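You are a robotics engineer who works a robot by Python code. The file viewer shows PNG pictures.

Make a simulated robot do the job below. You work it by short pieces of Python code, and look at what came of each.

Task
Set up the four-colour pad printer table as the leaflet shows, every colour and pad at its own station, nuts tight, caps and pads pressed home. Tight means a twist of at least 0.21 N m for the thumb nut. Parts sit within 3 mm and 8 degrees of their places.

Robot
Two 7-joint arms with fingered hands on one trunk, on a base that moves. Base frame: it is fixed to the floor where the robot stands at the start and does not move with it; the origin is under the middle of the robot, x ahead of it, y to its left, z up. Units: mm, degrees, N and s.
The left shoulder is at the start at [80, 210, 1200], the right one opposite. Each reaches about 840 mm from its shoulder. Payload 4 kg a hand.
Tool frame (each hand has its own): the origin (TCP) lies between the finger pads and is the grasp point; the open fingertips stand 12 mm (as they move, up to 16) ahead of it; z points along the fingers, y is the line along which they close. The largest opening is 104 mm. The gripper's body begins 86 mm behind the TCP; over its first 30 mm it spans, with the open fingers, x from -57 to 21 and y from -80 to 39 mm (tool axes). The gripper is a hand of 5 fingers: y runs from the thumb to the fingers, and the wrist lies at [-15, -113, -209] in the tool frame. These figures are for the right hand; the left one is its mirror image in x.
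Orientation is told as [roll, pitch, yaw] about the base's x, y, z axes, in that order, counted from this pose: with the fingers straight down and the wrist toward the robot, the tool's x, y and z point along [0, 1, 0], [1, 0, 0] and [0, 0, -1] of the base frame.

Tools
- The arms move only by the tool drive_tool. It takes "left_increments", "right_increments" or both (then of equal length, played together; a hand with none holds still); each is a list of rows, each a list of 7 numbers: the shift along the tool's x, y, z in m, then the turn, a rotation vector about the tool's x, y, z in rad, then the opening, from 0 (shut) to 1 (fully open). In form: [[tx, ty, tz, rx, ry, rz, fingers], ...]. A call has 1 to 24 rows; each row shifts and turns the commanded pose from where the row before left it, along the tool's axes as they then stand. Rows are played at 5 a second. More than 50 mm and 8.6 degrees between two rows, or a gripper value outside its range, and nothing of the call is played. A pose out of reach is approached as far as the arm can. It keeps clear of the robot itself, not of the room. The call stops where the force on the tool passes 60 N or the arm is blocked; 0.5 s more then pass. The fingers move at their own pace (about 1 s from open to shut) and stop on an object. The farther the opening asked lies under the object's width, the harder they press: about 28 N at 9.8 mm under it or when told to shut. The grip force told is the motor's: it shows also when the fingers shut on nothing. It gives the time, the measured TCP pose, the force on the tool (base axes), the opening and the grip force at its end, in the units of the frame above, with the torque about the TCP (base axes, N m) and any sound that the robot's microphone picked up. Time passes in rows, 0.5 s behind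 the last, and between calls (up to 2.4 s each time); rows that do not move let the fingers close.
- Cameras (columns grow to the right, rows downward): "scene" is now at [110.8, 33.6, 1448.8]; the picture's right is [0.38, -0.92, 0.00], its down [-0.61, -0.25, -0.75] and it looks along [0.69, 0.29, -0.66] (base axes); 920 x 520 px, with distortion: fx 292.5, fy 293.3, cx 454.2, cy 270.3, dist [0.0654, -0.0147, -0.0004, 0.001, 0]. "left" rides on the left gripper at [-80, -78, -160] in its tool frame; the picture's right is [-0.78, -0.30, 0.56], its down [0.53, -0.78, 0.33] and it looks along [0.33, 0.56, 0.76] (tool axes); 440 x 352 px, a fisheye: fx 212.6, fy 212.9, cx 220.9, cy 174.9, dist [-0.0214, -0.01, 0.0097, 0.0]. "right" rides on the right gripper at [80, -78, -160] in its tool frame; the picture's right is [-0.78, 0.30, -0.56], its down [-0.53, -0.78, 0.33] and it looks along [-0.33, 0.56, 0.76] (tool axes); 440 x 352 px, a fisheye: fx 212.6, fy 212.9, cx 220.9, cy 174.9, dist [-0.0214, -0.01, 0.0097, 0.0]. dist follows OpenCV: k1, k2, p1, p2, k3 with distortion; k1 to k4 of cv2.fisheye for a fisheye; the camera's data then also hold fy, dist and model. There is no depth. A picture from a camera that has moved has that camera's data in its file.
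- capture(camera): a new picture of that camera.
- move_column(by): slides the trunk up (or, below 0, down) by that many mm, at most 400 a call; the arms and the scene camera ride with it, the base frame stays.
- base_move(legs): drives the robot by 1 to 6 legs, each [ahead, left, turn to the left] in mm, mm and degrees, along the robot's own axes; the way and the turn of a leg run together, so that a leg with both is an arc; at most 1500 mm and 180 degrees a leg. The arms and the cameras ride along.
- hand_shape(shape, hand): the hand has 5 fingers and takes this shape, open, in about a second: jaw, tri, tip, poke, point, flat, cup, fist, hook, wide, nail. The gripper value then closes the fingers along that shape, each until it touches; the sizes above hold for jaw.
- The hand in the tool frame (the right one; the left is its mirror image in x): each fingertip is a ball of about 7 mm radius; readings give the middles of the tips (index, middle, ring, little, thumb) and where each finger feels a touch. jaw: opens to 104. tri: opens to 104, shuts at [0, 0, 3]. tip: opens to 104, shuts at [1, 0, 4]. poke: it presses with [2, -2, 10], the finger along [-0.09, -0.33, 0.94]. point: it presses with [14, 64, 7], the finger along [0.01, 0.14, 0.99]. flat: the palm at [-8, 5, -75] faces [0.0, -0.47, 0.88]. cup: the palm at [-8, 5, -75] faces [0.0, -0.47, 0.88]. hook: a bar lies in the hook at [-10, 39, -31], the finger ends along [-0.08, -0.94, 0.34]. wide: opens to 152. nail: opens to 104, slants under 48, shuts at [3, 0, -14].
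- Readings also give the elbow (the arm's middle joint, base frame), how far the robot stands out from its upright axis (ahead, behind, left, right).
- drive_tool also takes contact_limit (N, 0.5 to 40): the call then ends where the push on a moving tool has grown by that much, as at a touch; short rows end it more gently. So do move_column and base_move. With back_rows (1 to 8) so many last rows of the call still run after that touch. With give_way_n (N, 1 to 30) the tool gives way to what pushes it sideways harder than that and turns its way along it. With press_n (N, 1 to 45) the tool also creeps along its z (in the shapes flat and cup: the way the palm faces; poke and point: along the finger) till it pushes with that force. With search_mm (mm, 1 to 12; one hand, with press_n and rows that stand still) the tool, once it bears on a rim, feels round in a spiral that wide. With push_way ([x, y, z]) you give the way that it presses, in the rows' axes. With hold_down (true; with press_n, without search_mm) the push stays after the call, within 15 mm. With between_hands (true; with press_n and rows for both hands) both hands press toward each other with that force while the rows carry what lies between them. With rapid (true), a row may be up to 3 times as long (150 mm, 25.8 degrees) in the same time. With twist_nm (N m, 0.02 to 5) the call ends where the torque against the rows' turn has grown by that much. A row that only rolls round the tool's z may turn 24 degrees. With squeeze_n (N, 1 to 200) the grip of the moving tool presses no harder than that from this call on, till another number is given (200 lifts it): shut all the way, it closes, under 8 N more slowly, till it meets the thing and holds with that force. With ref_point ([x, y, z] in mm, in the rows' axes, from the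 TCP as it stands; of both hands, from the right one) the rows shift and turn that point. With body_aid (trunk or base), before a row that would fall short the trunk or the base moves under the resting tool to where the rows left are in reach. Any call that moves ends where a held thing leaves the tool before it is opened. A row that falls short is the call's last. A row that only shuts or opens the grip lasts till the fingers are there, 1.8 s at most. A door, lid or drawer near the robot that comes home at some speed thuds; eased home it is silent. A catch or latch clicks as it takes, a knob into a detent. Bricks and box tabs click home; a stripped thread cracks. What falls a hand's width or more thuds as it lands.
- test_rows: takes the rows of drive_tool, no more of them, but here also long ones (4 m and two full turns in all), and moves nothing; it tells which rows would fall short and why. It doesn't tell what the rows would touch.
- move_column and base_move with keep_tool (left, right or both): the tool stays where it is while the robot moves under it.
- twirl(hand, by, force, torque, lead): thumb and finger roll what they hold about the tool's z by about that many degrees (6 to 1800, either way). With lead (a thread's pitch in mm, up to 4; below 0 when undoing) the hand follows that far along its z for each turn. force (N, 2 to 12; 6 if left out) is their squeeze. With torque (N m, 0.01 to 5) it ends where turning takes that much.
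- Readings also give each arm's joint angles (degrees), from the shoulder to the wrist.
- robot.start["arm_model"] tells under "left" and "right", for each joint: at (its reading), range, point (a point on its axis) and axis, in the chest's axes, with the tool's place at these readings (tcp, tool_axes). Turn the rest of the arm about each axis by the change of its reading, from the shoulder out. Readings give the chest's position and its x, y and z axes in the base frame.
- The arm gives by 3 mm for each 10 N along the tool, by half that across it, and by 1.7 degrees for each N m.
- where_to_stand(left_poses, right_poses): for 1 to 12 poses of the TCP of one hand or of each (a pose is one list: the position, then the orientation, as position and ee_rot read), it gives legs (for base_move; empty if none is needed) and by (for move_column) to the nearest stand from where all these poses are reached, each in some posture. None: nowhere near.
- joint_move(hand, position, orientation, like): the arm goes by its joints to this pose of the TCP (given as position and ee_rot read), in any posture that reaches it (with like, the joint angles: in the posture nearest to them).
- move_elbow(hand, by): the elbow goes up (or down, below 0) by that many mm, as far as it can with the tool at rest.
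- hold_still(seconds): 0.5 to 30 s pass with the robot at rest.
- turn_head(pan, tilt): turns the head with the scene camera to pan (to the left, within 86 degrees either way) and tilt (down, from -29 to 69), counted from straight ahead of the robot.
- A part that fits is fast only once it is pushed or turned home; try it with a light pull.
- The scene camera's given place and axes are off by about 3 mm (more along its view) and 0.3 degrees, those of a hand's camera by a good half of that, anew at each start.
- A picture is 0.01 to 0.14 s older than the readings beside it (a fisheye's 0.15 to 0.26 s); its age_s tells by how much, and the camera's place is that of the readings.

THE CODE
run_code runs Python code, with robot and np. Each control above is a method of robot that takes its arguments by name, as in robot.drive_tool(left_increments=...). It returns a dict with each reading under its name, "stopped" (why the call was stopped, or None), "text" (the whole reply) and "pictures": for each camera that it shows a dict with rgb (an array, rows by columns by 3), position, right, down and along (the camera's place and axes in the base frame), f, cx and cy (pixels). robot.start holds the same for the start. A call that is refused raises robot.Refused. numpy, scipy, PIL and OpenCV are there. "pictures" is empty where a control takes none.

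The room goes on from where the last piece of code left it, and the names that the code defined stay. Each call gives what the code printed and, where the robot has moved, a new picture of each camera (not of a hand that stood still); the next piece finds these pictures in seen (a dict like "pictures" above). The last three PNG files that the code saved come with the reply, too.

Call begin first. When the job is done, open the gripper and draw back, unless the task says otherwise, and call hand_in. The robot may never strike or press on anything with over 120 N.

Request:
begin()

```text
The code runs in /workdir/runs/start0.
time: 0.0
left_position: [332.5, 408.1, 1072.3]
left_ee_rot: [0.0, 0.1, 0.0]
left_force: [-0.4, 0.1, 0.3]
left_moment: [-0.01, -0.03, 0.02]
left_width: 103.5
left_grip_force: 0.0
left_shape: jaw
left_fingertips: [[-5.7, 58.0, 2.7], [11.3, 59.5, 3.5], [27.9, 60.1, -0.9], [43.1, 56.9, -19.6], [0.3, -59.0, 2.1]]
left_joint angles: [86.4, 54.9, -32.4, 119.9, 69.4, -115.3, 1.1]
left_elbow: [83.2, 443.7, 1015.3]
right_position: [543.5, -326.3, 1090.7]
right_ee_rot: [-0.1, 0.1, 0.0]
right_force: [0.7, 0.7, 0.2]
right_moment: [0.01, -0.03, 0.02]
right_width: 103.5
right_grip_force: 0.0
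right_shape: jaw
right_fingertips: [[5.4, 58.2, 2.9], [-10.8, 58.9, 3.7], [-28.0, 59.6, 0.1], [-42.9, 56.7, -17.9], [0.1, -58.9, 2.1]]
right_joint angles: [-23.7, 90.2, 69.3, 93.0, -56.8, -94.9, -61.7]
right_elbow: [345.9, -70.5, 1192.9]
trunk travel left (down, up): [-575.0, 265.0]
robot x, y, heading: [3.9, -1.4, -0.0]
stands out: [619.0, 270.0, 518.0, 389.0]
chest position: [2.7, 1.4, 1200.1]
chest axes: [[1.0, 0.0, -0.0022], [0.0, 1.0, -0.001], [0.0022, 0.001, 1.0]]
head pan, tilt: [22.6, 41.4]
at 0 s; pictures: scene, right, left
```

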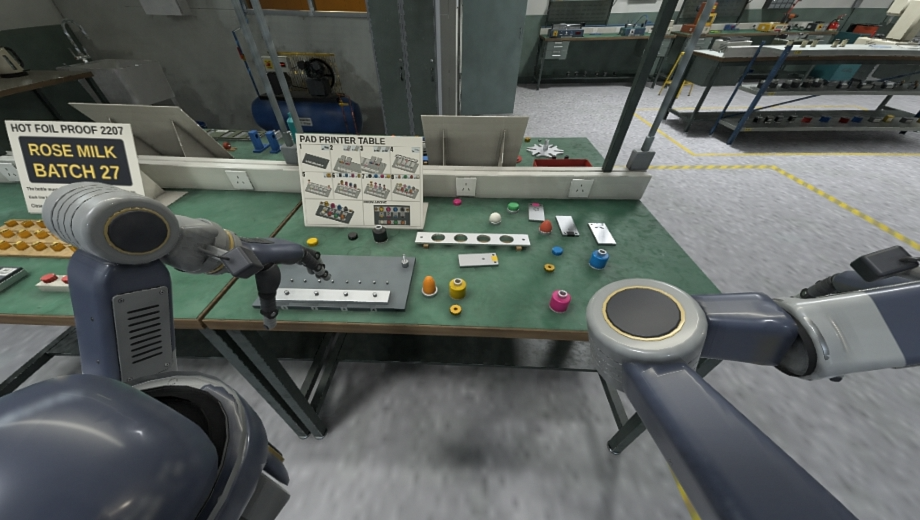

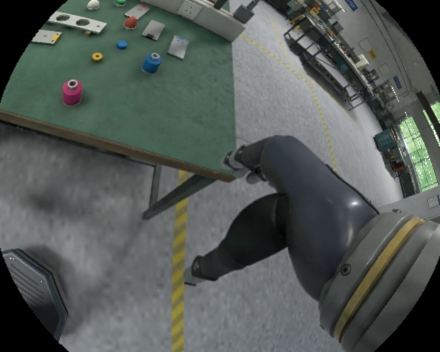

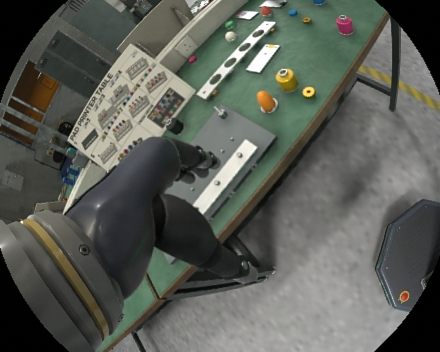

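```python
from PIL import Image
import cv2, json
print(robot.start.keys())
p=robot.start['pictures']['scene']
print({k:v for k,v in p.items() if k!='rgb'})
print(robot.start['arm_model'])
def crop(p,box,s,name):
    im=Image.fromarray(p['rgb']).crop(box)
    im=im.resize((int(im.width*s),int(im.height*s)),Image.LANCZOS); im.save(name)
crop(p,(285,125,435,235),8,'a.png')
crop(p,(240,185,660,335),3.5,'b.png')
```

```text
dict_keys(['stopped', 'text', 'time', 'left_position', 'left_ee_rot', 'left_force', 'left_moment', 'left_width', 'left_grip_force', 'left_shape', 'left_fingertips', 'left_joint angles', 'left_elbow', 'right_position', 'right_ee_rot', 'right_force', 'right_moment', 'right_width', 'right_grip_force', 'right_shape', 'right_fingertips', 'right_joint angles', 'right_elbow', 'trunk travel left (down, up)', 'robot x, y, heading', 'stands out', 'chest position', 'chest axes', 'head pan, tilt', 'pictures', 'arm_model'])
{'position': array([ 110.8,   33.6, 1448.8]), 'right': array([ 0.3837, -0.9234,  0.    ]), 'down': array([-0.613 , -0.2547, -0.7479]), 'along': array([ 0.6907,  0.287 , -0.6638]), 'f': 292.5, 'cx': 454.2, 'cy': 270.3, 'fy': 293.3, 'dist': array([ 0.0654, -0.0147, -0.0004,  0.001 ,  0.    ]), 'model': 'radial', 'age_s': 0.04}
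{'left': {'at': [86.43, 54.91, -32.38, 119.94, 69.36, -115.29, 1.07], 'range': [[-107.0, 107.0], [-66.0, 124.0], [-147.0, 147.0], [2.0, 147.0], [-164.0, 164.0], [-115.0, 115.0], [-172.0, 172.0]], 'point': [[77.1, 208.8, 70.5], [77.3, 208.8, 0.5], [82.0, 282.4, -51.2], [81.7, 445.0, -185.5], [119.5, 424.6, -97.4], [213.8, 421.1, 83.5], [256.1, 421.1, 27.7]], 'axis': [[-0.0022, -0.001, 1.0], [0.9981, -0.0623, 0.0022], [-0.0523, -0.8173, 0.5739], [0.8246, -0.3595, -0.4367], [-0.462, 0.0176, -0.8867], [-0.0148, -0.9998, -0.0121], [-0.6045, -0.0007, 0.7966]], 'slides': [False, False, False, False, False, False, False], 'tcp': [327.9, 406.2, -125.4], 'tool_axes': [[0.0, 1.0, 0.0009], [1.0, 0.0, 0.0033], [0.0033, 0.0009, -1.0]]}, 'right': {'at': [-23.67, 90.23, 69.28, 93.03, -56.8, -94.89, -61.68], 'range': [[-107.0, 107.0], [-66.0, 124.0], [-147.0, 147.0], [2.0, 147.0], [-164.0, 164.0], [-115.0, 115.0], [-172.0, 172.0]], 'point': [[77.1, -211.2, 70.1], [77.3, -211.2, 0.1], [159.7, -175.0, 0.6], [344.6, -73.6, -5.1], [357.1, -164.9, 28.3], [423.3, -344.0, 100.3], [465.6, -343.9, 44.6]], 'axis': [[0.0022, 0.001, -1.0], [0.4014, -0.9159, 0.0], [0.9159, 0.4014, 0.0064], [0.1475, -0.3217, -0.9353], [0.3245, -0.8775, 0.353], [-0.7011, -0.4737, -0.5331], [0.605, 0.0006, -0.7962]], 'slides': [False, False, False, False, False, False, False], 'tcp': [537.6, -328.8, -108.4], 'tool_axes': [[0.0003, 1.0, 0.001], [1.0, -0.0003, 0.004], [0.004, 0.001, -1.0]]}}
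at 0 s; pictures: a.png, b.png
```

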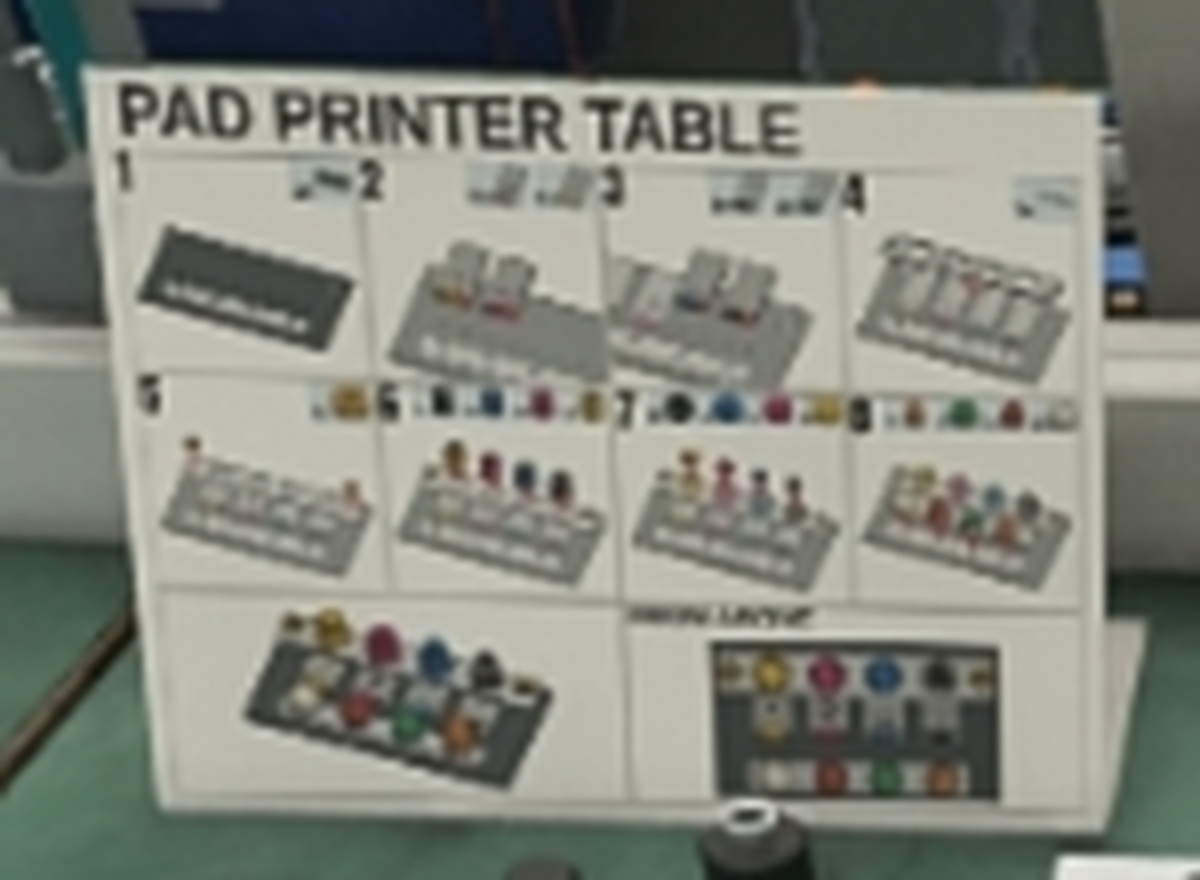

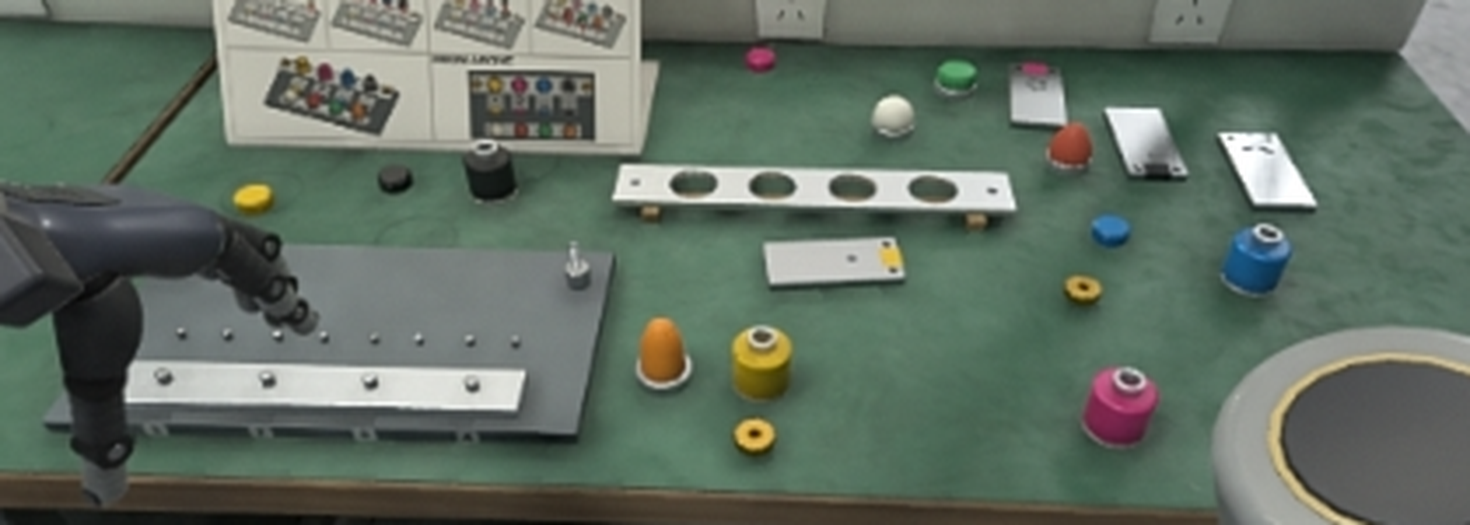

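```python
import os
lib = r'''
import numpy as np, cv2
from PIL import Image, ImageDraw
from scipy.spatial.transform import Rotation as Rot
np.set_printoptions(precision=2,suppress=True,linewidth=160)
def K_(p): return np.array([[p['f'],0,p['cx']],[0,p.get('fy',p['f']),p['cy']],[0,0,1.]])
def Rc(p): return np.stack([p['right'],p['down'],p['along']],1)
def isfish(p): return 'fish' in p.get('model','')
def ray(p,u,v):
    pt=np.array([[[u,v]]],float)
    if isfish(p): n=cv2.fisheye.undistortPoints(pt,K_(p),np.array(p['dist'],float).reshape(4,1))[0,0]
    else: n=cv2.undistortPointsIter(pt,K_(p),np.array(p['dist'],float),None,None,(3,50,1e-9))[0,0]
    d=Rc(p)@np.array([n[0],n[1],1.]); return np.array(p['position'],float),d/np.linalg.norm(d)
def proj(p,X):
    X=np.atleast_2d(np.array(X,float)); c=(X-p['position'])@Rc(p)
    if isfish(p):
        r=np.hypot(c[:,0],c[:,1]); th=np.arctan2(r,c[:,2]); k=p['dist']
        td=th*(1+k[0]*th**2+k[1]*th**4+k[2]*th**6+k[3]*th**8); s=td/np.maximum(r,1e-9)
        x=c[:,0]*s; y=c[:,1]*s
    else:
        x0=c[:,0]/c[:,2]; y0=c[:,1]/c[:,2]; r2=x0**2+y0**2; k1,k2,p1,p2,k3=p['dist']
        f=1+k1*r2+k2*r2**2+k3*r2**3
        x=x0*f+2*p1*x0*y0+p2*(r2+2*x0**2); y=y0*f+p1*(r2+2*y0**2)+2*p2*x0*y0
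    return np.stack([x*p['f']+p['cx'],y*p.get('fy',p['f'])+p['cy']],1)
def onz(p,u,v,z):
    o,d=ray(p,u,v); return o+d*(z-o[2])/d[2]
def tri(obs):
    A=np.zeros((3,3));b=np.zeros(3);rs=[]
    for p,u,v in obs:
        o,d=ray(p,u,v);M=np.eye(3)-np.outer(d,d);A+=M;b+=M@o;rs.append((o,M))
    X=np.linalg.solve(A,b); return X,[round(float(np.linalg.norm(M@(X-o))),1) for o,M in rs]
def crop(p,box,s,name):
    im=Image.fromarray(p['rgb']).crop(box)
    im=im.resize((int(im.width*s),int(im.height*s)),Image.BICUBIC); im.save(name)
def ortho(p,x0,x1,y0,y1,z,s,name=None,grid=20,marks=None):
    # top view: up=+x, right=-y ; s px per mm
    H=int((x1-x0)*s);W=int((y1-y0)*s)
    xs=x1-(np.arange(H)+.5)/s; ys=y1-(np.arange(W)+.5)/s
    X,Y=np.meshgrid(xs,ys,indexing='ij')
    uv=proj(p,np.stack([X.ravel(),Y.ravel(),np.full(X.size,z)],1)).astype(np.float32)
    im=cv2.remap(p['rgb'],uv[:,0].reshape(H,W),uv[:,1].reshape(H,W),cv2.INTER_CUBIC)
    I=Image.fromarray(im)
    if grid:
        d=ImageDraw.Draw(I)
        for x in np.arange(np.ceil(x0/grid)*grid,x1,grid):
            r=(x1-x)*s; d.line([(0,r),(10,r)],fill=(255,255,0)); d.text((12,r-5),'%d'%x,fill=(255,255,0))
            for y in np.arange(np.ceil(y0/grid)*grid,y1,grid):
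                c=(y1-y)*s; d.line([(c-2,r),(c+2,r)],fill=(0,255,255)); d.line([(c,r-2),(c,r+2)],fill=(0,255,255))
        for y in np.arange(np.ceil(y0/grid)*grid,y1,grid):
            c=(y1-y)*s; d.line([(c,0),(c,10)],fill=(255,255,0)); d.text((c-8,12),'%d'%y,fill=(255,255,0))
    if marks is not None:
        d=ImageDraw.Draw(I)
        for m in marks:
            r=(x1-m[0])*s;c=(y1-m[1])*s
            if len(m)>2: d.ellipse([c-m[2]*s,r-m[2]*s,c+m[2]*s,r+m[2]*s],outline=(255,0,0))
            d.line([(c-4,r),(c+4,r)],fill=(255,0,0)); d.line([(c,r-4),(c,r+4)],fill=(255,0,0))
    if name: I.save(name)
    return I
R0=np.array([[0,1,0],[1,0,0],[0,0,-1.]]).T
def Rt(rpy): return Rot.from_euler('xyz',rpy,degrees=True).as_matrix()@R0
def rpy_of(R): return Rot.from_matrix(R@R0.T).as_euler('xyz',degrees=True)
'''
open('lib.py','w').write(lib); exec(lib)
S=robot.start['pictures']
print({k:v for k,v in S['left'].items() if k!='rgb'})
print(tri([(S['scene'],560,297),(S['right'],73,87),(S['left'],345,20)]))
print(tri([(S['scene'],455.5,309.5),(S['left'],309,92)]))
print(tri([(S['scene'],549.5,267.5),(S['right'],97,56)]))
print(tri([(S['scene'],558,250.5),(S['right'],122,44.5)]))
X,_=tri([(S['scene'],455.5,309.5),(S['left'],309,92)])
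ortho(S['scene'],350,1100,-400,800,X[2]-8,1.2,'a.png',50)
```

```text
{'position': array([ 255.3,  329.6, 1232.1]), 'right': array([-0.3 , -0.78, -0.56]), 'down': array([-0.78,  0.53, -0.33]), 'along': array([ 0.56,  0.33, -0.76]), 'f': 212.6, 'cx': 220.9, 'cy': 174.9, 'fy': 212.9, 'dist': array([-0.02, -0.01,  0.01,  0.  ]), 'model': 'fisheye', 'age_s': 0.173}
(array([694.83, -23.46, 894.38]), [6.6, 3.5, 4.1])
(array([567.31, 220.08, 875.22]), [1.6, 1.6])
(array([836.97,  24.79, 864.21]), [2.7, 2.7])
(array([934.91,  13.19, 860.34]), [3.9, 3.9])
at 0 s; pictures: a.png
```

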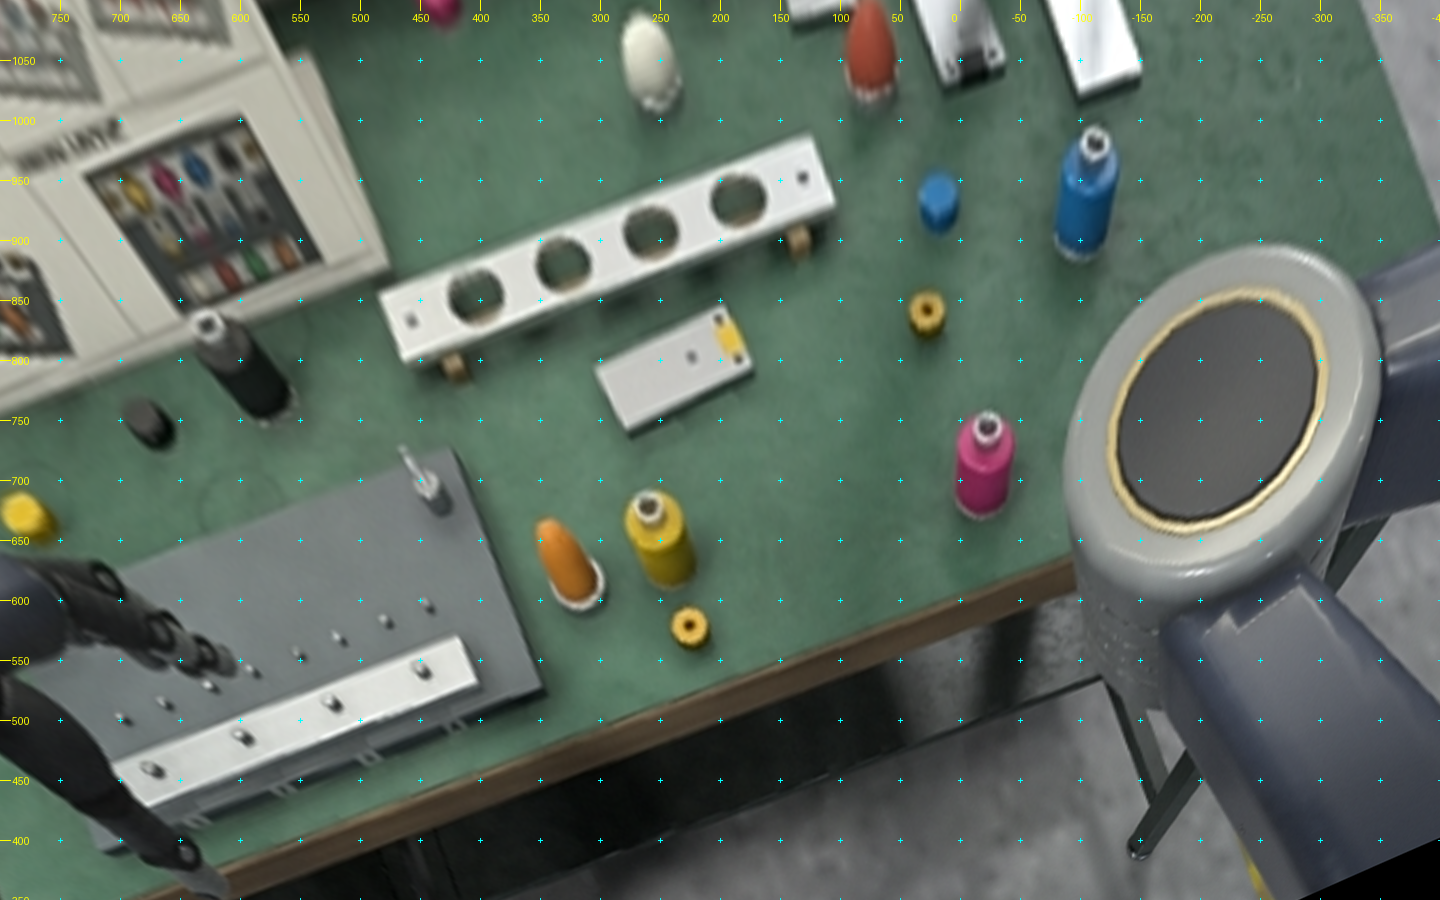

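```python
lib2=r'''
AM=robot.start['arm_model']
ST=dict(robot.start)
def upd(r):
    for k,v in r.items():
        if k not in('pictures',): ST[k]=v
    return r
def fk(h,q,full=False):
    m=AM[h]; R=np.eye(3); t=np.zeros(3); pts=[]
    for i in range(7):
        a=np.array(m['axis'][i]);a=a/np.linalg.norm(a);p=np.array(m['point'][i])
        pts.append(R@p+t)
        Ri=Rot.from_rotvec(a*np.radians(q[i]-m['at'][i])).as_matrix()
        t=t+R@(p-Ri@p); R=R@Ri
    P=R@np.array(m['tcp'])+t; RR=R@np.array(m['tool_axes']).T
    return (P,RR,pts) if full else (P,RR)
def pose(h): return np.array(ST[h+'_position'],float),Rt(ST[h+'_ee_rot'])
def brief(r,h=None):
    for hh in ([h] if h else ['left','right']):
        print(hh,'p',r[hh+'_position'],'rot',r[hh+'_ee_rot'],'F',r[hh+'_force'],'M',r[hh+'_moment'],'w',r[hh+'_width'],'g',r[hh+'_grip_force'],'q',r[hh+'_joint angles'])
    if r.get('stopped'): print('STOPPED:',r['stopped'])
def extra(r):
    keys=[k for k in robot.start.keys()]
    for l in r['text'].split('\n'):
        if l.split(':')[0] not in keys and l.strip(): print('  |',l)
'''
open('lib2.py','w').write(lib2); exec(lib2)
from scipy.optimize import least_squares
def ik(h,P,R,q0,w=0.02):
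    m=AM[h]; lo=np.array(m['range'])[:,0]+1; hi=np.array(m['range'])[:,1]-1
    q0=np.array(q0,float)
    def f(q):
        p,r=fk(h,q); return np.r_[p-P,Rot.from_matrix(r@R.T).as_rotvec()*300,w*(q-q0)]
    s=least_squares(f,np.clip(q0,lo+.1,hi-.1),bounds=(lo,hi)); return s.x,np.linalg.norm(s.fun[:6])
for h in ['left','right']:
    P,R,pts=fk(h,[0]*7,True); print(h,P,R,np.array(pts))
ql=ST['left_joint angles']
for z in [-100,-200,-330,-450,-550]:
  for x in [350,450,550,650]:
    q,e=ik('right',np.array([x,-150,z]),Rt([0,0,0]),[60,50,-30,100,60,-80,0])
    print(x,z,q.round(0),round(e,1),fk('right',q,True)[2][3].round(0))
```

```text
left [  43.74  194.56 -834.95] [[ 0.   0.8 -0.6]
 [ 1.   0.   0. ]
 [ 0.  -0.6 -0.8]] [[  77.1   208.8    70.5 ]
 [  77.19  208.82    0.5 ]
 [  77.38  208.91  -89.57]
 [  57.88  209.14 -299.55]
 [  78.14  209.19 -395.45]
 [  78.56  209.44 -599.48]
 [  78.7   209.45 -669.5 ]]
right [  43.63 -195.37 -835.34] [[ 0.   0.8 -0.6]
 [ 1.   0.   0. ]
 [ 0.  -0.6 -0.8]] [[  77.1  -211.2    70.1 ]
 [  77.27 -211.21    0.1 ]
 [  77.39 -211.05  -89.9 ]
 [  57.9  -210.83 -299.96]
 [  78.05 -210.72 -395.88]
 [  78.46 -210.57 -599.95]
 [  78.54 -210.49 -669.89]]
350 -100 [  45.   89.  -53.  134.   76. -114.   77.] 0.0 [ 278. -434.  -18.]
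450 -100 [  36.   76.  -52.  116.   54. -114.   54.] 0.0 [ 302. -393.  -83.]
550 -100 [  26.   73.  -46.   94.   40. -107.   38.] 0.0 [ 325. -348. -101.]
650 -100 [ 19.  79. -46.  68.  39. -93.  29.] 0.0 [ 349. -319.  -69.]
350 -200 [  48.   58.  -73.  140.   39. -114.   63.] 0.0 [ 231. -409. -166.]
450 -200 [  35.   48.  -55.  120.   26. -110.   40.] 0.0 [ 243. -347. -211.]
550 -200 [ 29.  56. -51.  98.  28. -97.  35.] 0.0 [ 281. -341. -179.]
650 -200 [ 21.  66. -49.  72.  31. -84.  29.] 0.0 [ 323. -319. -136.]
350 -330 [ 30. -17. -39. 132. -14. -82.   2.] 0.0 [ -17. -172. -283.]
450 -330 [ 44.  14. -60. 115.   1. -87.  20.] 0.0 [ 113. -268. -293.]
550 -330 [ 32.  36. -56.  94.  13. -80.  29.] 0.0 [ 209. -314. -250.]
650 -330 [ 21.  51. -51.  67.  22. -69.  28.] 0.0 [ 282. -306. -198.]
350 -450 [ 34. -29. -31. 114. -10. -52.  -7.] 0.0 [ -62. -131. -254.]
450 -450 [ 39.  -4. -47. 100.  -8. -61.   8.] 0.0 [  44. -202. -299.]
550 -450 [ 32.  24. -56.  80.   4. -60.  26.] 0.0 [ 163. -284. -279.]
650 -450 [ 17.  43. -51.  52.  16. -50.  28.] 0.0 [ 260. -283. -227.]
350 -550 [ 41. -28. -30.  94.  -5. -34. -16.] 0.0 [ -47. -114. -256.]
450 -550 [ 41.  -4. -47.  81.  -9. -41.  10.] 0.0 [  41. -198. -298.]
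550 -550 [ 26.  22. -52.  61.  -0. -41.  29.] 0.0 [ 160. -268. -283.]
650 -550 [  7.  44. -49.  27.  16. -30.  29.] 0.0 [ 272. -250. -225.]
at 0 s; pictures: none, as the robot has not moved
```

```python
r=upd(robot.move_column(by=60)); brief(r); extra(r)
q,e=ik('right',np.array([420,-330,-150]),Rt([0,0,0]),[60,55,-40,115,60,-105,30]); print(q,e)
r=upd(robot.joint_move(hand='right',position=[420,-330,1110],orientation=[0,0,0],like=list(q))); brief(r); extra(r); print(r['right_elbow'])
```

```text
left p [333.1, 408.0, 1133.2] rot [0.0, 0.1, 0.0] F [-0.2, 0.2, 0.7] M [0.01, 0.04, 0.03] w 103.5 g 0.1 q [86.5, 54.8, -32.4, 120.0, 69.3, -115.3, 1.0]
right p [542.2, -326.5, 1149.0] rot [-0.1, 0.2, 0.0] F [0.5, 0.3, -0.1] M [0.02, 0.0, 0.01] w 103.5 g 0.0 q [-23.8, 90.2, 69.3, 93.0, -56.9, -94.8, -61.6]
[  68.95   55.98  -45.24  118.62   54.4  -106.63   16.4 ] 0.002239151705545236
left p [333.3, 407.3, 1132.4] rot [0.0, 0.1, 0.0] F [-0.4, 0.0, -0.3] M [-0.01, -0.02, -0.01] w 103.5 g 0.1 q [86.3, 55.0, -32.5, 119.8, 69.3, -115.3, 1.1]
right p [420.5, -329.9, 1110.4] rot [-0.1, 0.2, 0.0] F [-1.0, -0.5, 0.6] M [-0.03, 0.0, -0.03] w 103.6 g 0.0 q [80.3, 68.3, -59.1, 119.1, 65.6, -93.6, 24.0]
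[110.0, -482.8, 1141.5]
at 6 s; pictures: scene, right, left
```

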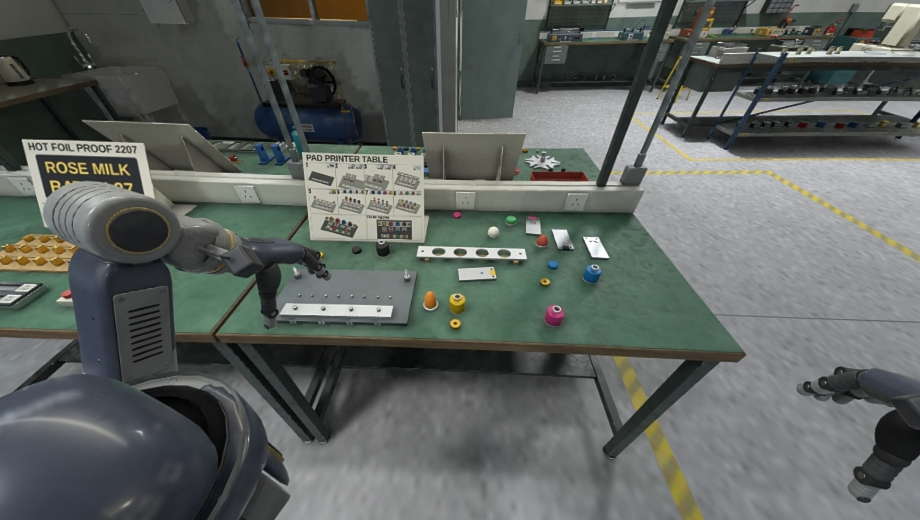

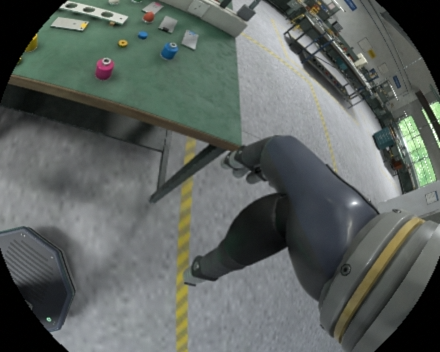

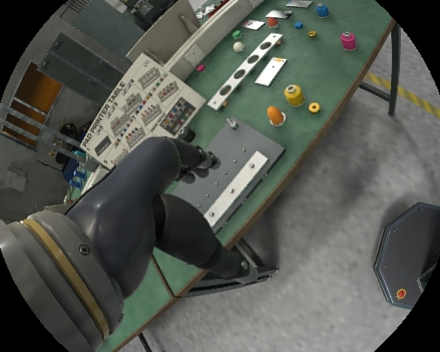

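```python
p=seen['scene']
a=onz(p,215,334,860); b=onz(p,745,353,860); print(a,b,np.degrees(np.arctan2(b[0]-a[0],a[1]-b[1])))
for uv in [(322,442),(305,442),(610,457)]: print(onz(p,*uv,0))
pl=seen['left']
print([onz(pl,*uv,200) for uv in [(374,262),(388,215),(412,203),(388,306)]])
ortho(p,300,1400,-500,900,860,1.0,'a.png',100)
```

```text
[314.94 795.15 860.  ] [ 776.93 -457.79  860.  ] 20.240183121103854
[350.49 793.18   0.  ]
[322.33 865.28   0.  ]
[ 797.31 -427.73    0.  ]
[array([133.03, 234.79, 200.  ]), array([292.41,  64.74, 200.  ]), array([263.6 , -82.47, 200.  ]), array([-113.53,  252.07,  200.  ])]
at 6 s; pictures: a.png
```

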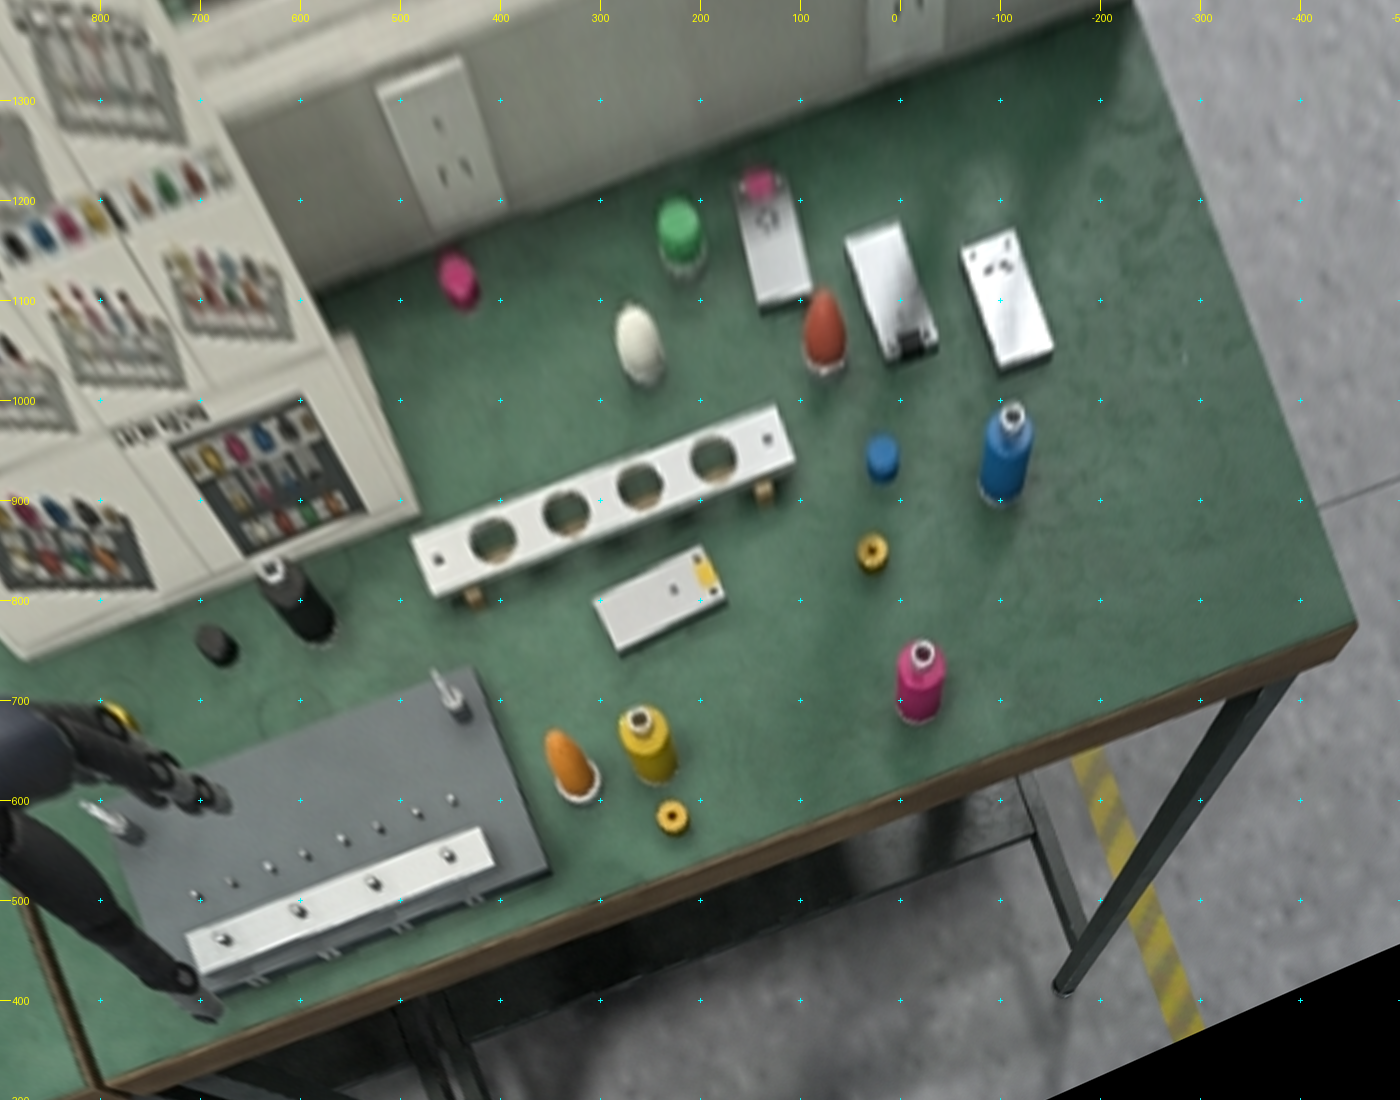

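```python
r=upd(robot.base_move(legs=[[0,0,20.2],[230,180,0]])); brief(r); extra(r); print(r['robot x, y, heading'])
r=upd(robot.turn_head(pan=0,tilt=50))
lib3=r'''
TH=20.2
RT=Rot.from_euler('z',TH,degrees=True).as_matrix()  # table->base
def T(p):
    if p.get('tf'): return p
    q=dict(p); q['tf']=1
    for k in('position','right','down','along'): q[k]=RT.T@np.array(p[k],float)
    return q
def cap(c):
    r=robot.capture(camera=c); upd(r); return T(r['pictures'][c])
def pose(h): return RT.T@np.array(ST[h+'_position'],float),RT.T@Rt(ST[h+'_ee_rot'])
def force(h): return RT.T@np.array(ST[h+'_force'],float)
def moment(h): return RT.T@np.array(ST[h+'_moment'],float)
def brief(r=None,h=None):
    for hh in ([h] if h else ['left','right']):
        P,R=pose(hh)
        print(hh,'p',P.round(1),'rot',rpy_of(R).round(1),'F',force(hh).round(1),'M',moment(hh).round(2),'w',ST[hh+'_width'],'g',ST[hh+'_grip_force'],'q',np.round(ST[hh+'_joint angles']).astype(int))
    if r is not None:
        if r.get('stopped'): print('STOPPED:',r['stopped'])
        extra(r)
GR={'left':1.0,'right':1.0}
def mkrows(P0,R0_,wps,g,step=40,ang=7.5):
    rows=[];P=P0.copy();R=R0_.copy()
    for P1,R1 in wps:
        P1=np.array(P1,float)
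        rv=Rot.from_matrix(R.T@R1).as_rotvec()
        n=int(max(1,np.ceil(np.linalg.norm(P1-P)/step),np.ceil(np.degrees(np.linalg.norm(rv))/ang)))
        dP=(P1-P)/n; dR=Rot.from_rotvec(rv/n).as_matrix()
        for i in range(n):
            rows.append([float(x) for x in np.r_[R.T@dP/1000,rv/n,g]]); R=R@dR; P=P+dP
    return rows
def drive(h,rows,**kw):
    r=None
    for i in range(0,len(rows),24):
        r=upd(robot.drive_tool(**{h+'_increments':rows[i:i+24]},**kw)); GR[h]=rows[i:i+24][-1][6]
        if r['stopped']: break
    return r
def go(h,P=None,R=None,g=None,step=40,ang=7.5,d=None,v=True,tail=0,**kw):
    P0,R0_=pose(h)
    if d is not None: P=P0+np.array(d,float)
    if P is None:P=P0
    if R is None:R=R0_
    R=np.array(R,float)
    if R.ndim==1:R=Rt(R)
    if g is None:g=GR[h]
    rows=mkrows(P0,R0_,[(P,R)],g,step,ang)+[[0,0,0,0,0,0,g]]*tail
    r=drive(h,rows,**kw)
    if v: brief(r,h)
    return r
def test(h,wps):
    P0,R0_=pose(h)
    wps=[(P,Rt(R) if np.ndim(R)==1 else R) for P,R in wps]
    rows=mkrows(P0,R0_,wps,GR[h],400,60)
    r=robot.test_rows(**{h+'_increments':rows}); print(r['text'][:900]); return r
def jm(h,P,R,like=None):
    R=np.array(R,float)
    if R.ndim==1:R=Rt(R)
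    kw={} if like is None else {'like':[float(x) for x in like]}
    r=upd(robot.joint_move(hand=h,position=[float(x) for x in RT@np.array(P,float)],orientation=[float(x) for x in rpy_of(RT@R)],**kw)); brief(r,h); return r
def chest():
    return RT.T@np.array(ST['chest position']), RT.T@np.array(ST['chest axes']).T
def ikT(h,P,R,q0=None):
    R=np.array(R,float)
    if R.ndim==1:R=Rt(R)
    c,A=chest()
    if q0 is None:q0=ST[h+'_joint angles']
    q,e=ik(h,A.T@(np.array(P,float)-c),A.T@R,q0)
    return q.round(0),round(e,1),(A@fk(h,q,True)[2][3]+c).round(0)
CAMP={'left':np.array([-80,-78,-160.]),'right':np.array([80,-78,-160.])}
'''
open('lib3.py','w').write(lib3); exec(lib3)
brief(); print(chest())
p=cap('scene'); ortho(p,500,1300,-650,650,860,1.2,'a.png',50)
```

```text
left p [324.8, 748.8, 1132.2] rot [-0.1, 0.2, 20.6] F [0.0, 0.2, 1.1] M [0.02, 0.04, -0.02] w 103.5 g 0.0 q [86.3, 55.0, -32.4, 119.8, 69.4, -115.3, 1.1]
right p [666.9, 88.7, 1109.7] rot [-0.2, 0.1, 20.6] F [-0.7, -0.4, -0.3] M [-0.01, -0.01, -0.01] w 103.6 g 0.1 q [80.3, 68.3, -59.1, 119.2, 65.6, -93.6, 24.0]
[156.5, 250.2, 20.7]
left p [ 563.3  590.4 1132.3] rot [-0.1  0.2  0.4] F [ 0.4 -0.1  0.8] M [-0.02 -0.   -0.03] w 103.5 g 0.1 q [  86   55  -32  120   69 -115    1]
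right p [ 656.4 -147.3 1109.6] rot [-0.2  0.1  0.4] F [-0.8 -0.8  0.2] M [ 0.    0.   -0.03] w 103.6 g 0.0 q [ 80  68 -59 119  66 -94  24]
(array([ 234.53,  180.73, 1259.6 ]), array([[ 1.  , -0.01,  0.  ],
       [ 0.01,  1.  ,  0.  ],
       [-0.  , -0.  ,  1.  ]]))
at 11 s; pictures: scene, right, left, a.png
```

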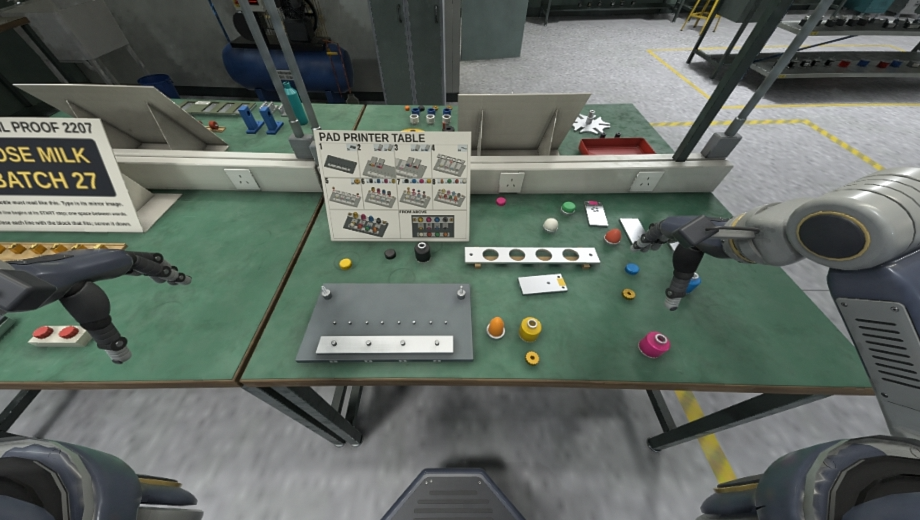

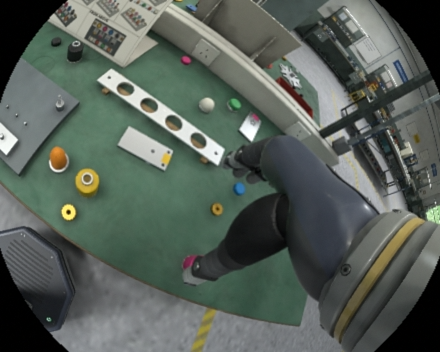

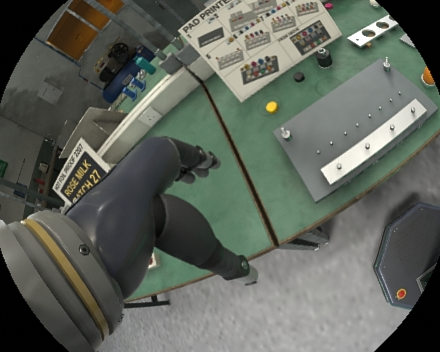

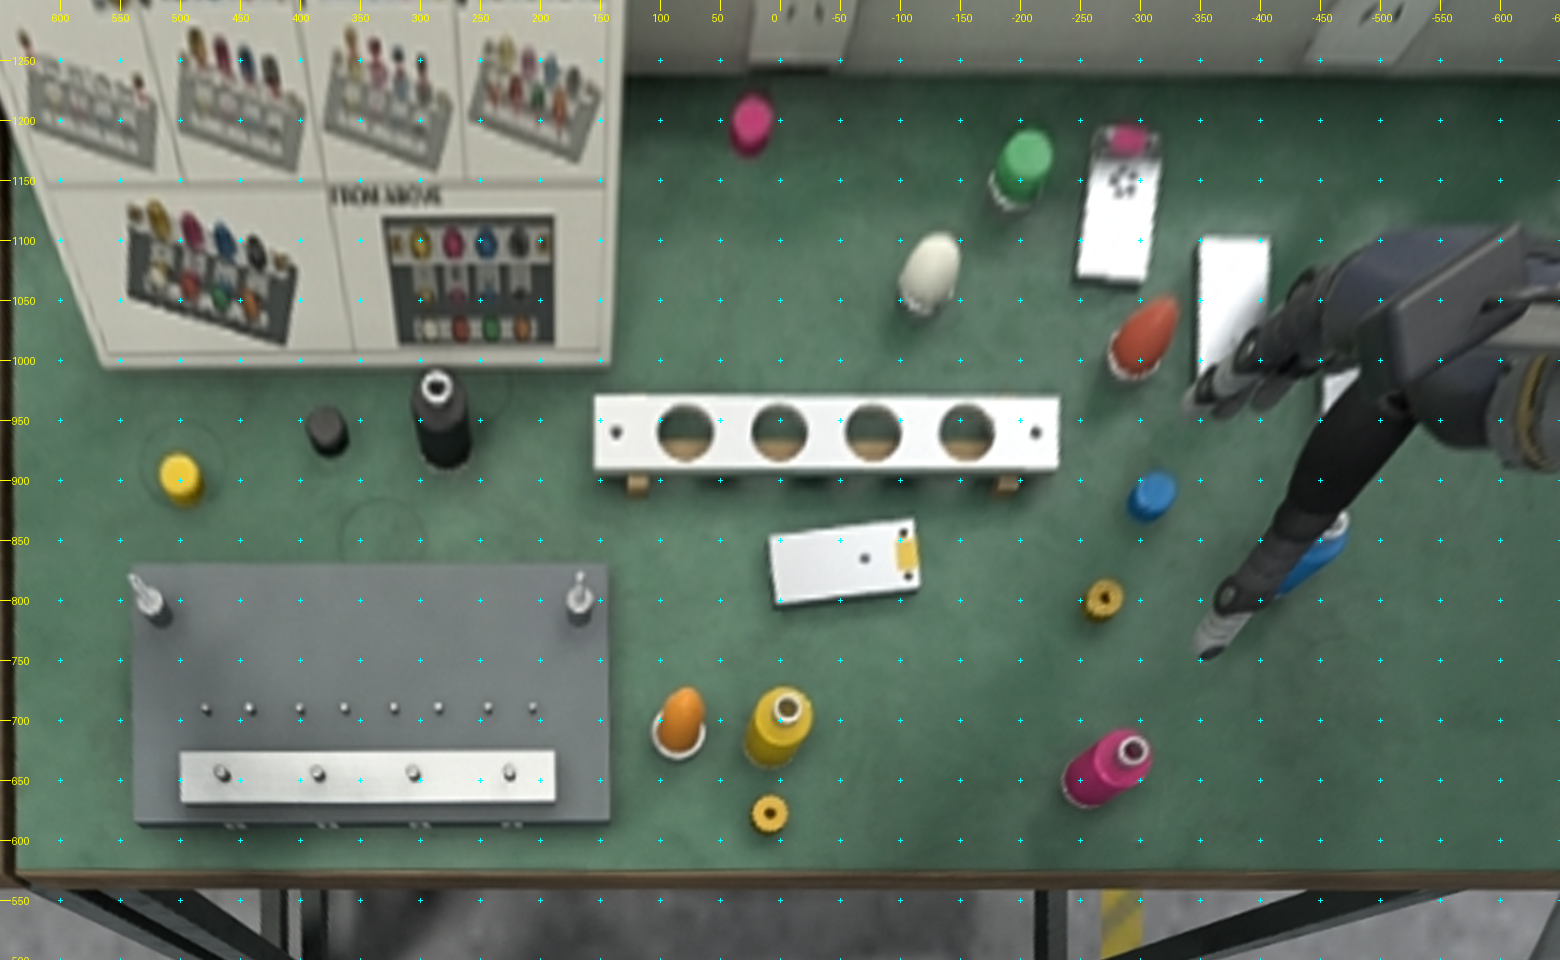

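```python
S0=T(S['scene']); p1=p
for a,b in [((295.5,133.3),(313.5,128.5)),((422.5,136.5),(471,132)),((305,226),(331,240)),((423,229),(469.5,241))]:
    print(tri([(S0,*a),(p1,*b)]))
print(tri([(S0,455.5,309.5),(p1,532.5,358)]))
print(tri([(S0,549.5,267.5),(p1,628.5,293)]))
crop(p1,(305,120,480,250),7,'a.png')
```

```text
(array([1139.91,  561.68, 1126.43]), [1.4, 1.4])
(array([1132.68,  140.89, 1128.02]), [1.4, 1.4])
(array([994.4 , 564.37, 860.46]), [0.5, 0.5])
(array([985.11, 139.36, 868.49]), [0.8, 0.8])
(array([615.7 ,  10.24, 869.66]), [0.4, 0.4])
(array([ 797.21, -266.38,  865.5 ]), [0.4, 0.4])
at 11 s; pictures: a.png
```

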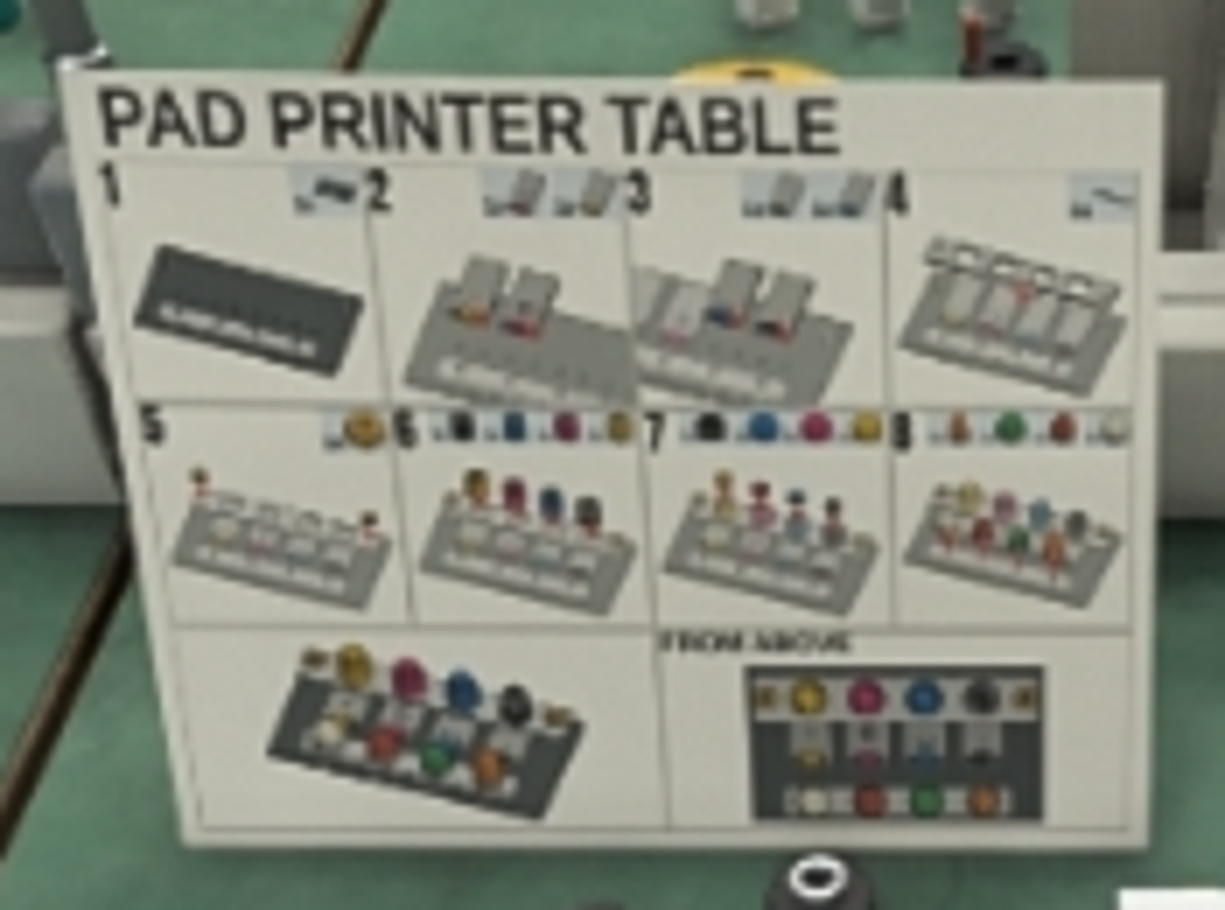

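```python
def leaf(p,name,s=3,a0=0,a1=425,b0=0,b1=305):
    O=np.array([1136.,563,1127]); e1=np.array([0,-1.,0]); e2=np.array([990-1136.,0,865-1127]); e2/=np.linalg.norm(e2)
    A,B=np.meshgrid(a0+np.arange(int((a1-a0)*s))/s,b0+np.arange(int((b1-b0)*s))/s)
    X=O+A.reshape(-1,1)*e1+B.reshape(-1,1)*e2
    uv=proj(p,X).astype(np.float32)
    Image.fromarray(cv2.remap(p['rgb'],uv[:,0].reshape(A.shape),uv[:,1].reshape(A.shape),cv2.INTER_CUBIC)).save(name)
go('left',[800,540,1100],[0,-10,0],g=0.05)
go('left',[975,540,1010],[0,-10,0],g=0.05,tail=2)
pl=cap('left'); leaf(pl,'a.png',4,0,300,0,305)
```

```text
left p [ 799.   539.2 1100. ] rot [ 0.1 -9.9  0.2] F [-0.8  0.8  0. ] M [-0.02 -0.03  0.  ] w 7.3 g 0.0 q [ 60  60 -50  95  47 -81  10]
  | left joints allow a turn about the tool's z of: [130.0, -70.0]
left p [ 977.3  540.3 1011.2] rot [ -0.2 -10.2  -0.3] F [-0.1 -0.2 -0.5] M [ 0.04 -0.05  0.02] w 5.4 g 0.0 q [ 33  68 -48  43  47 -52  -4]
  | left_mean force: [1.05, 0.45, -0.18]
  | right_mean force: [-0.45, -0.5, -0.17]
  | left joints allow a turn about the tool's z of: [30.0, -80.0]
at 15 s; pictures: scene, left, a.png
```

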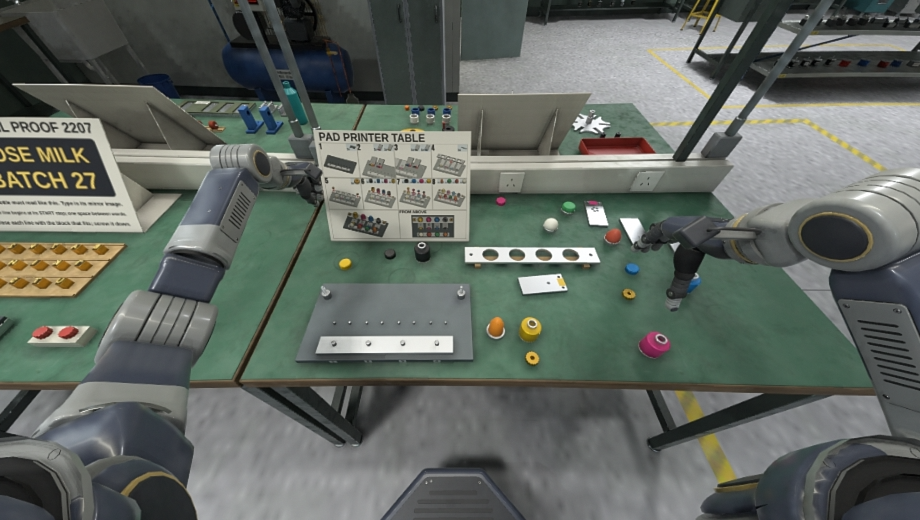

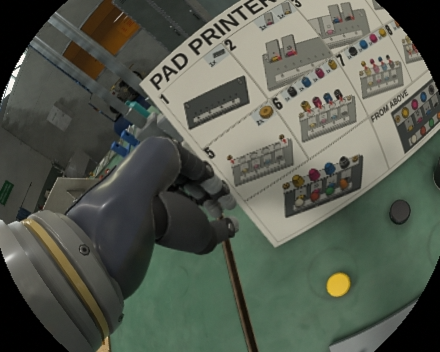

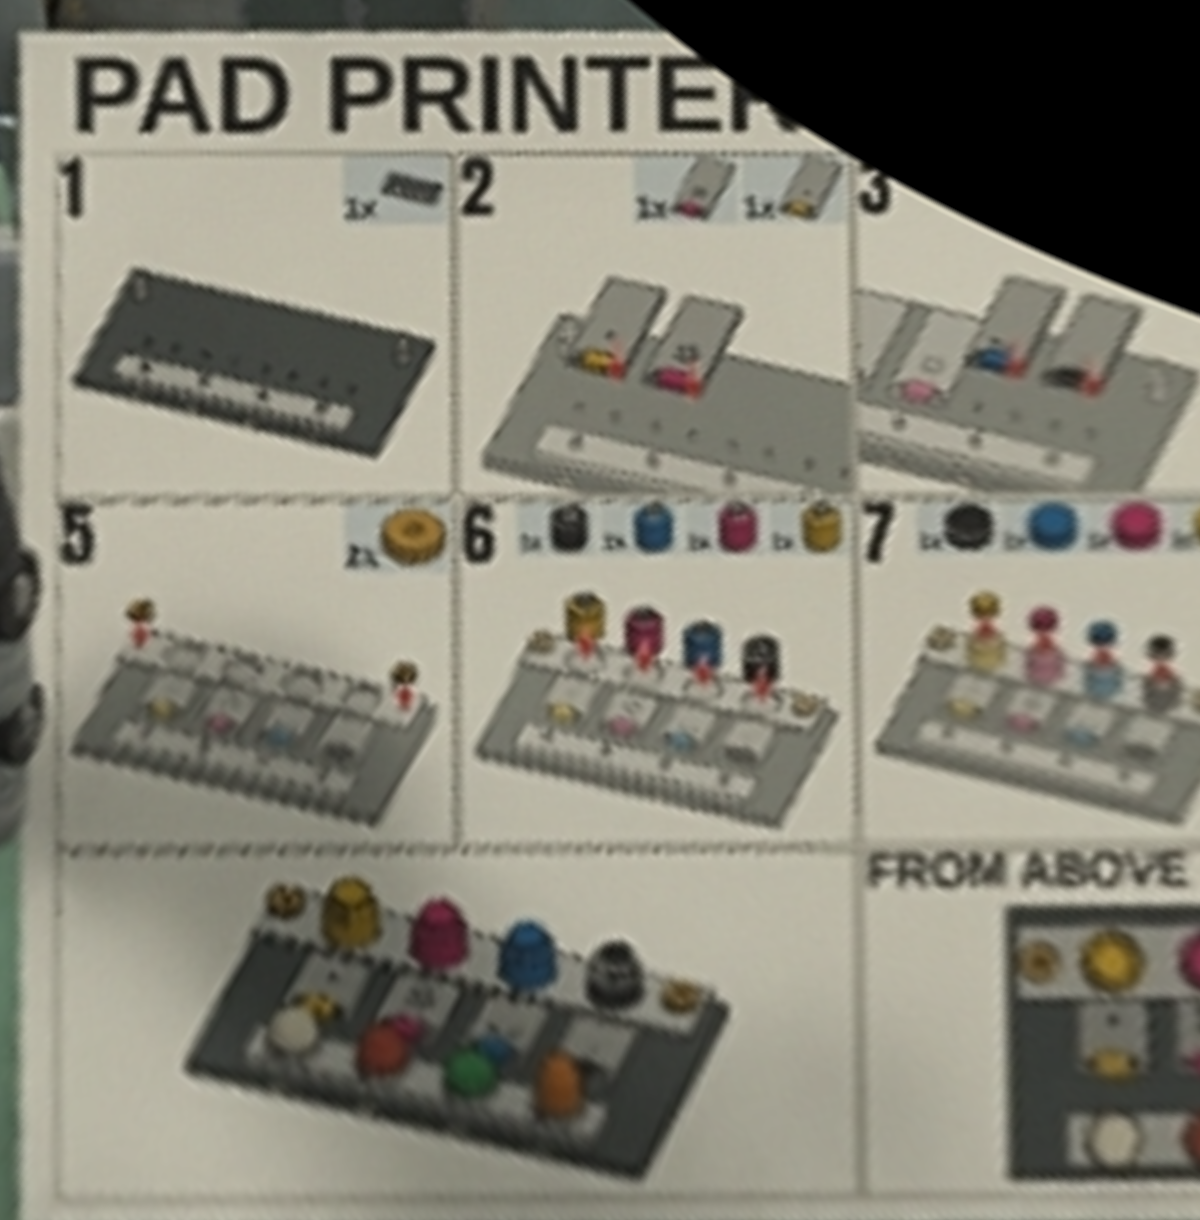

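```python
go('left',[965,350,1020],[0,-12,0],tail=2)
pl=cap('left'); leaf(pl,'a.png',4,150,430,0,315)
```

```text
left p [ 962.3  349.5 1020.5] rot [ -0.  -12.2  -0.1] F [0.1 0.4 0.2] M [0.01 0.02 0.01] w 5.4 g 0.1 q [ 21  64 -55  61  26 -60  30]
  | left_mean force: [0.15, 0.2, -0.07]
  | right_mean force: [-0.28, 0.28, -0.03]
  | left joints allow a turn about the tool's z of: [70.0, -80.0]
at 17 s; pictures: scene, left, a.png
```

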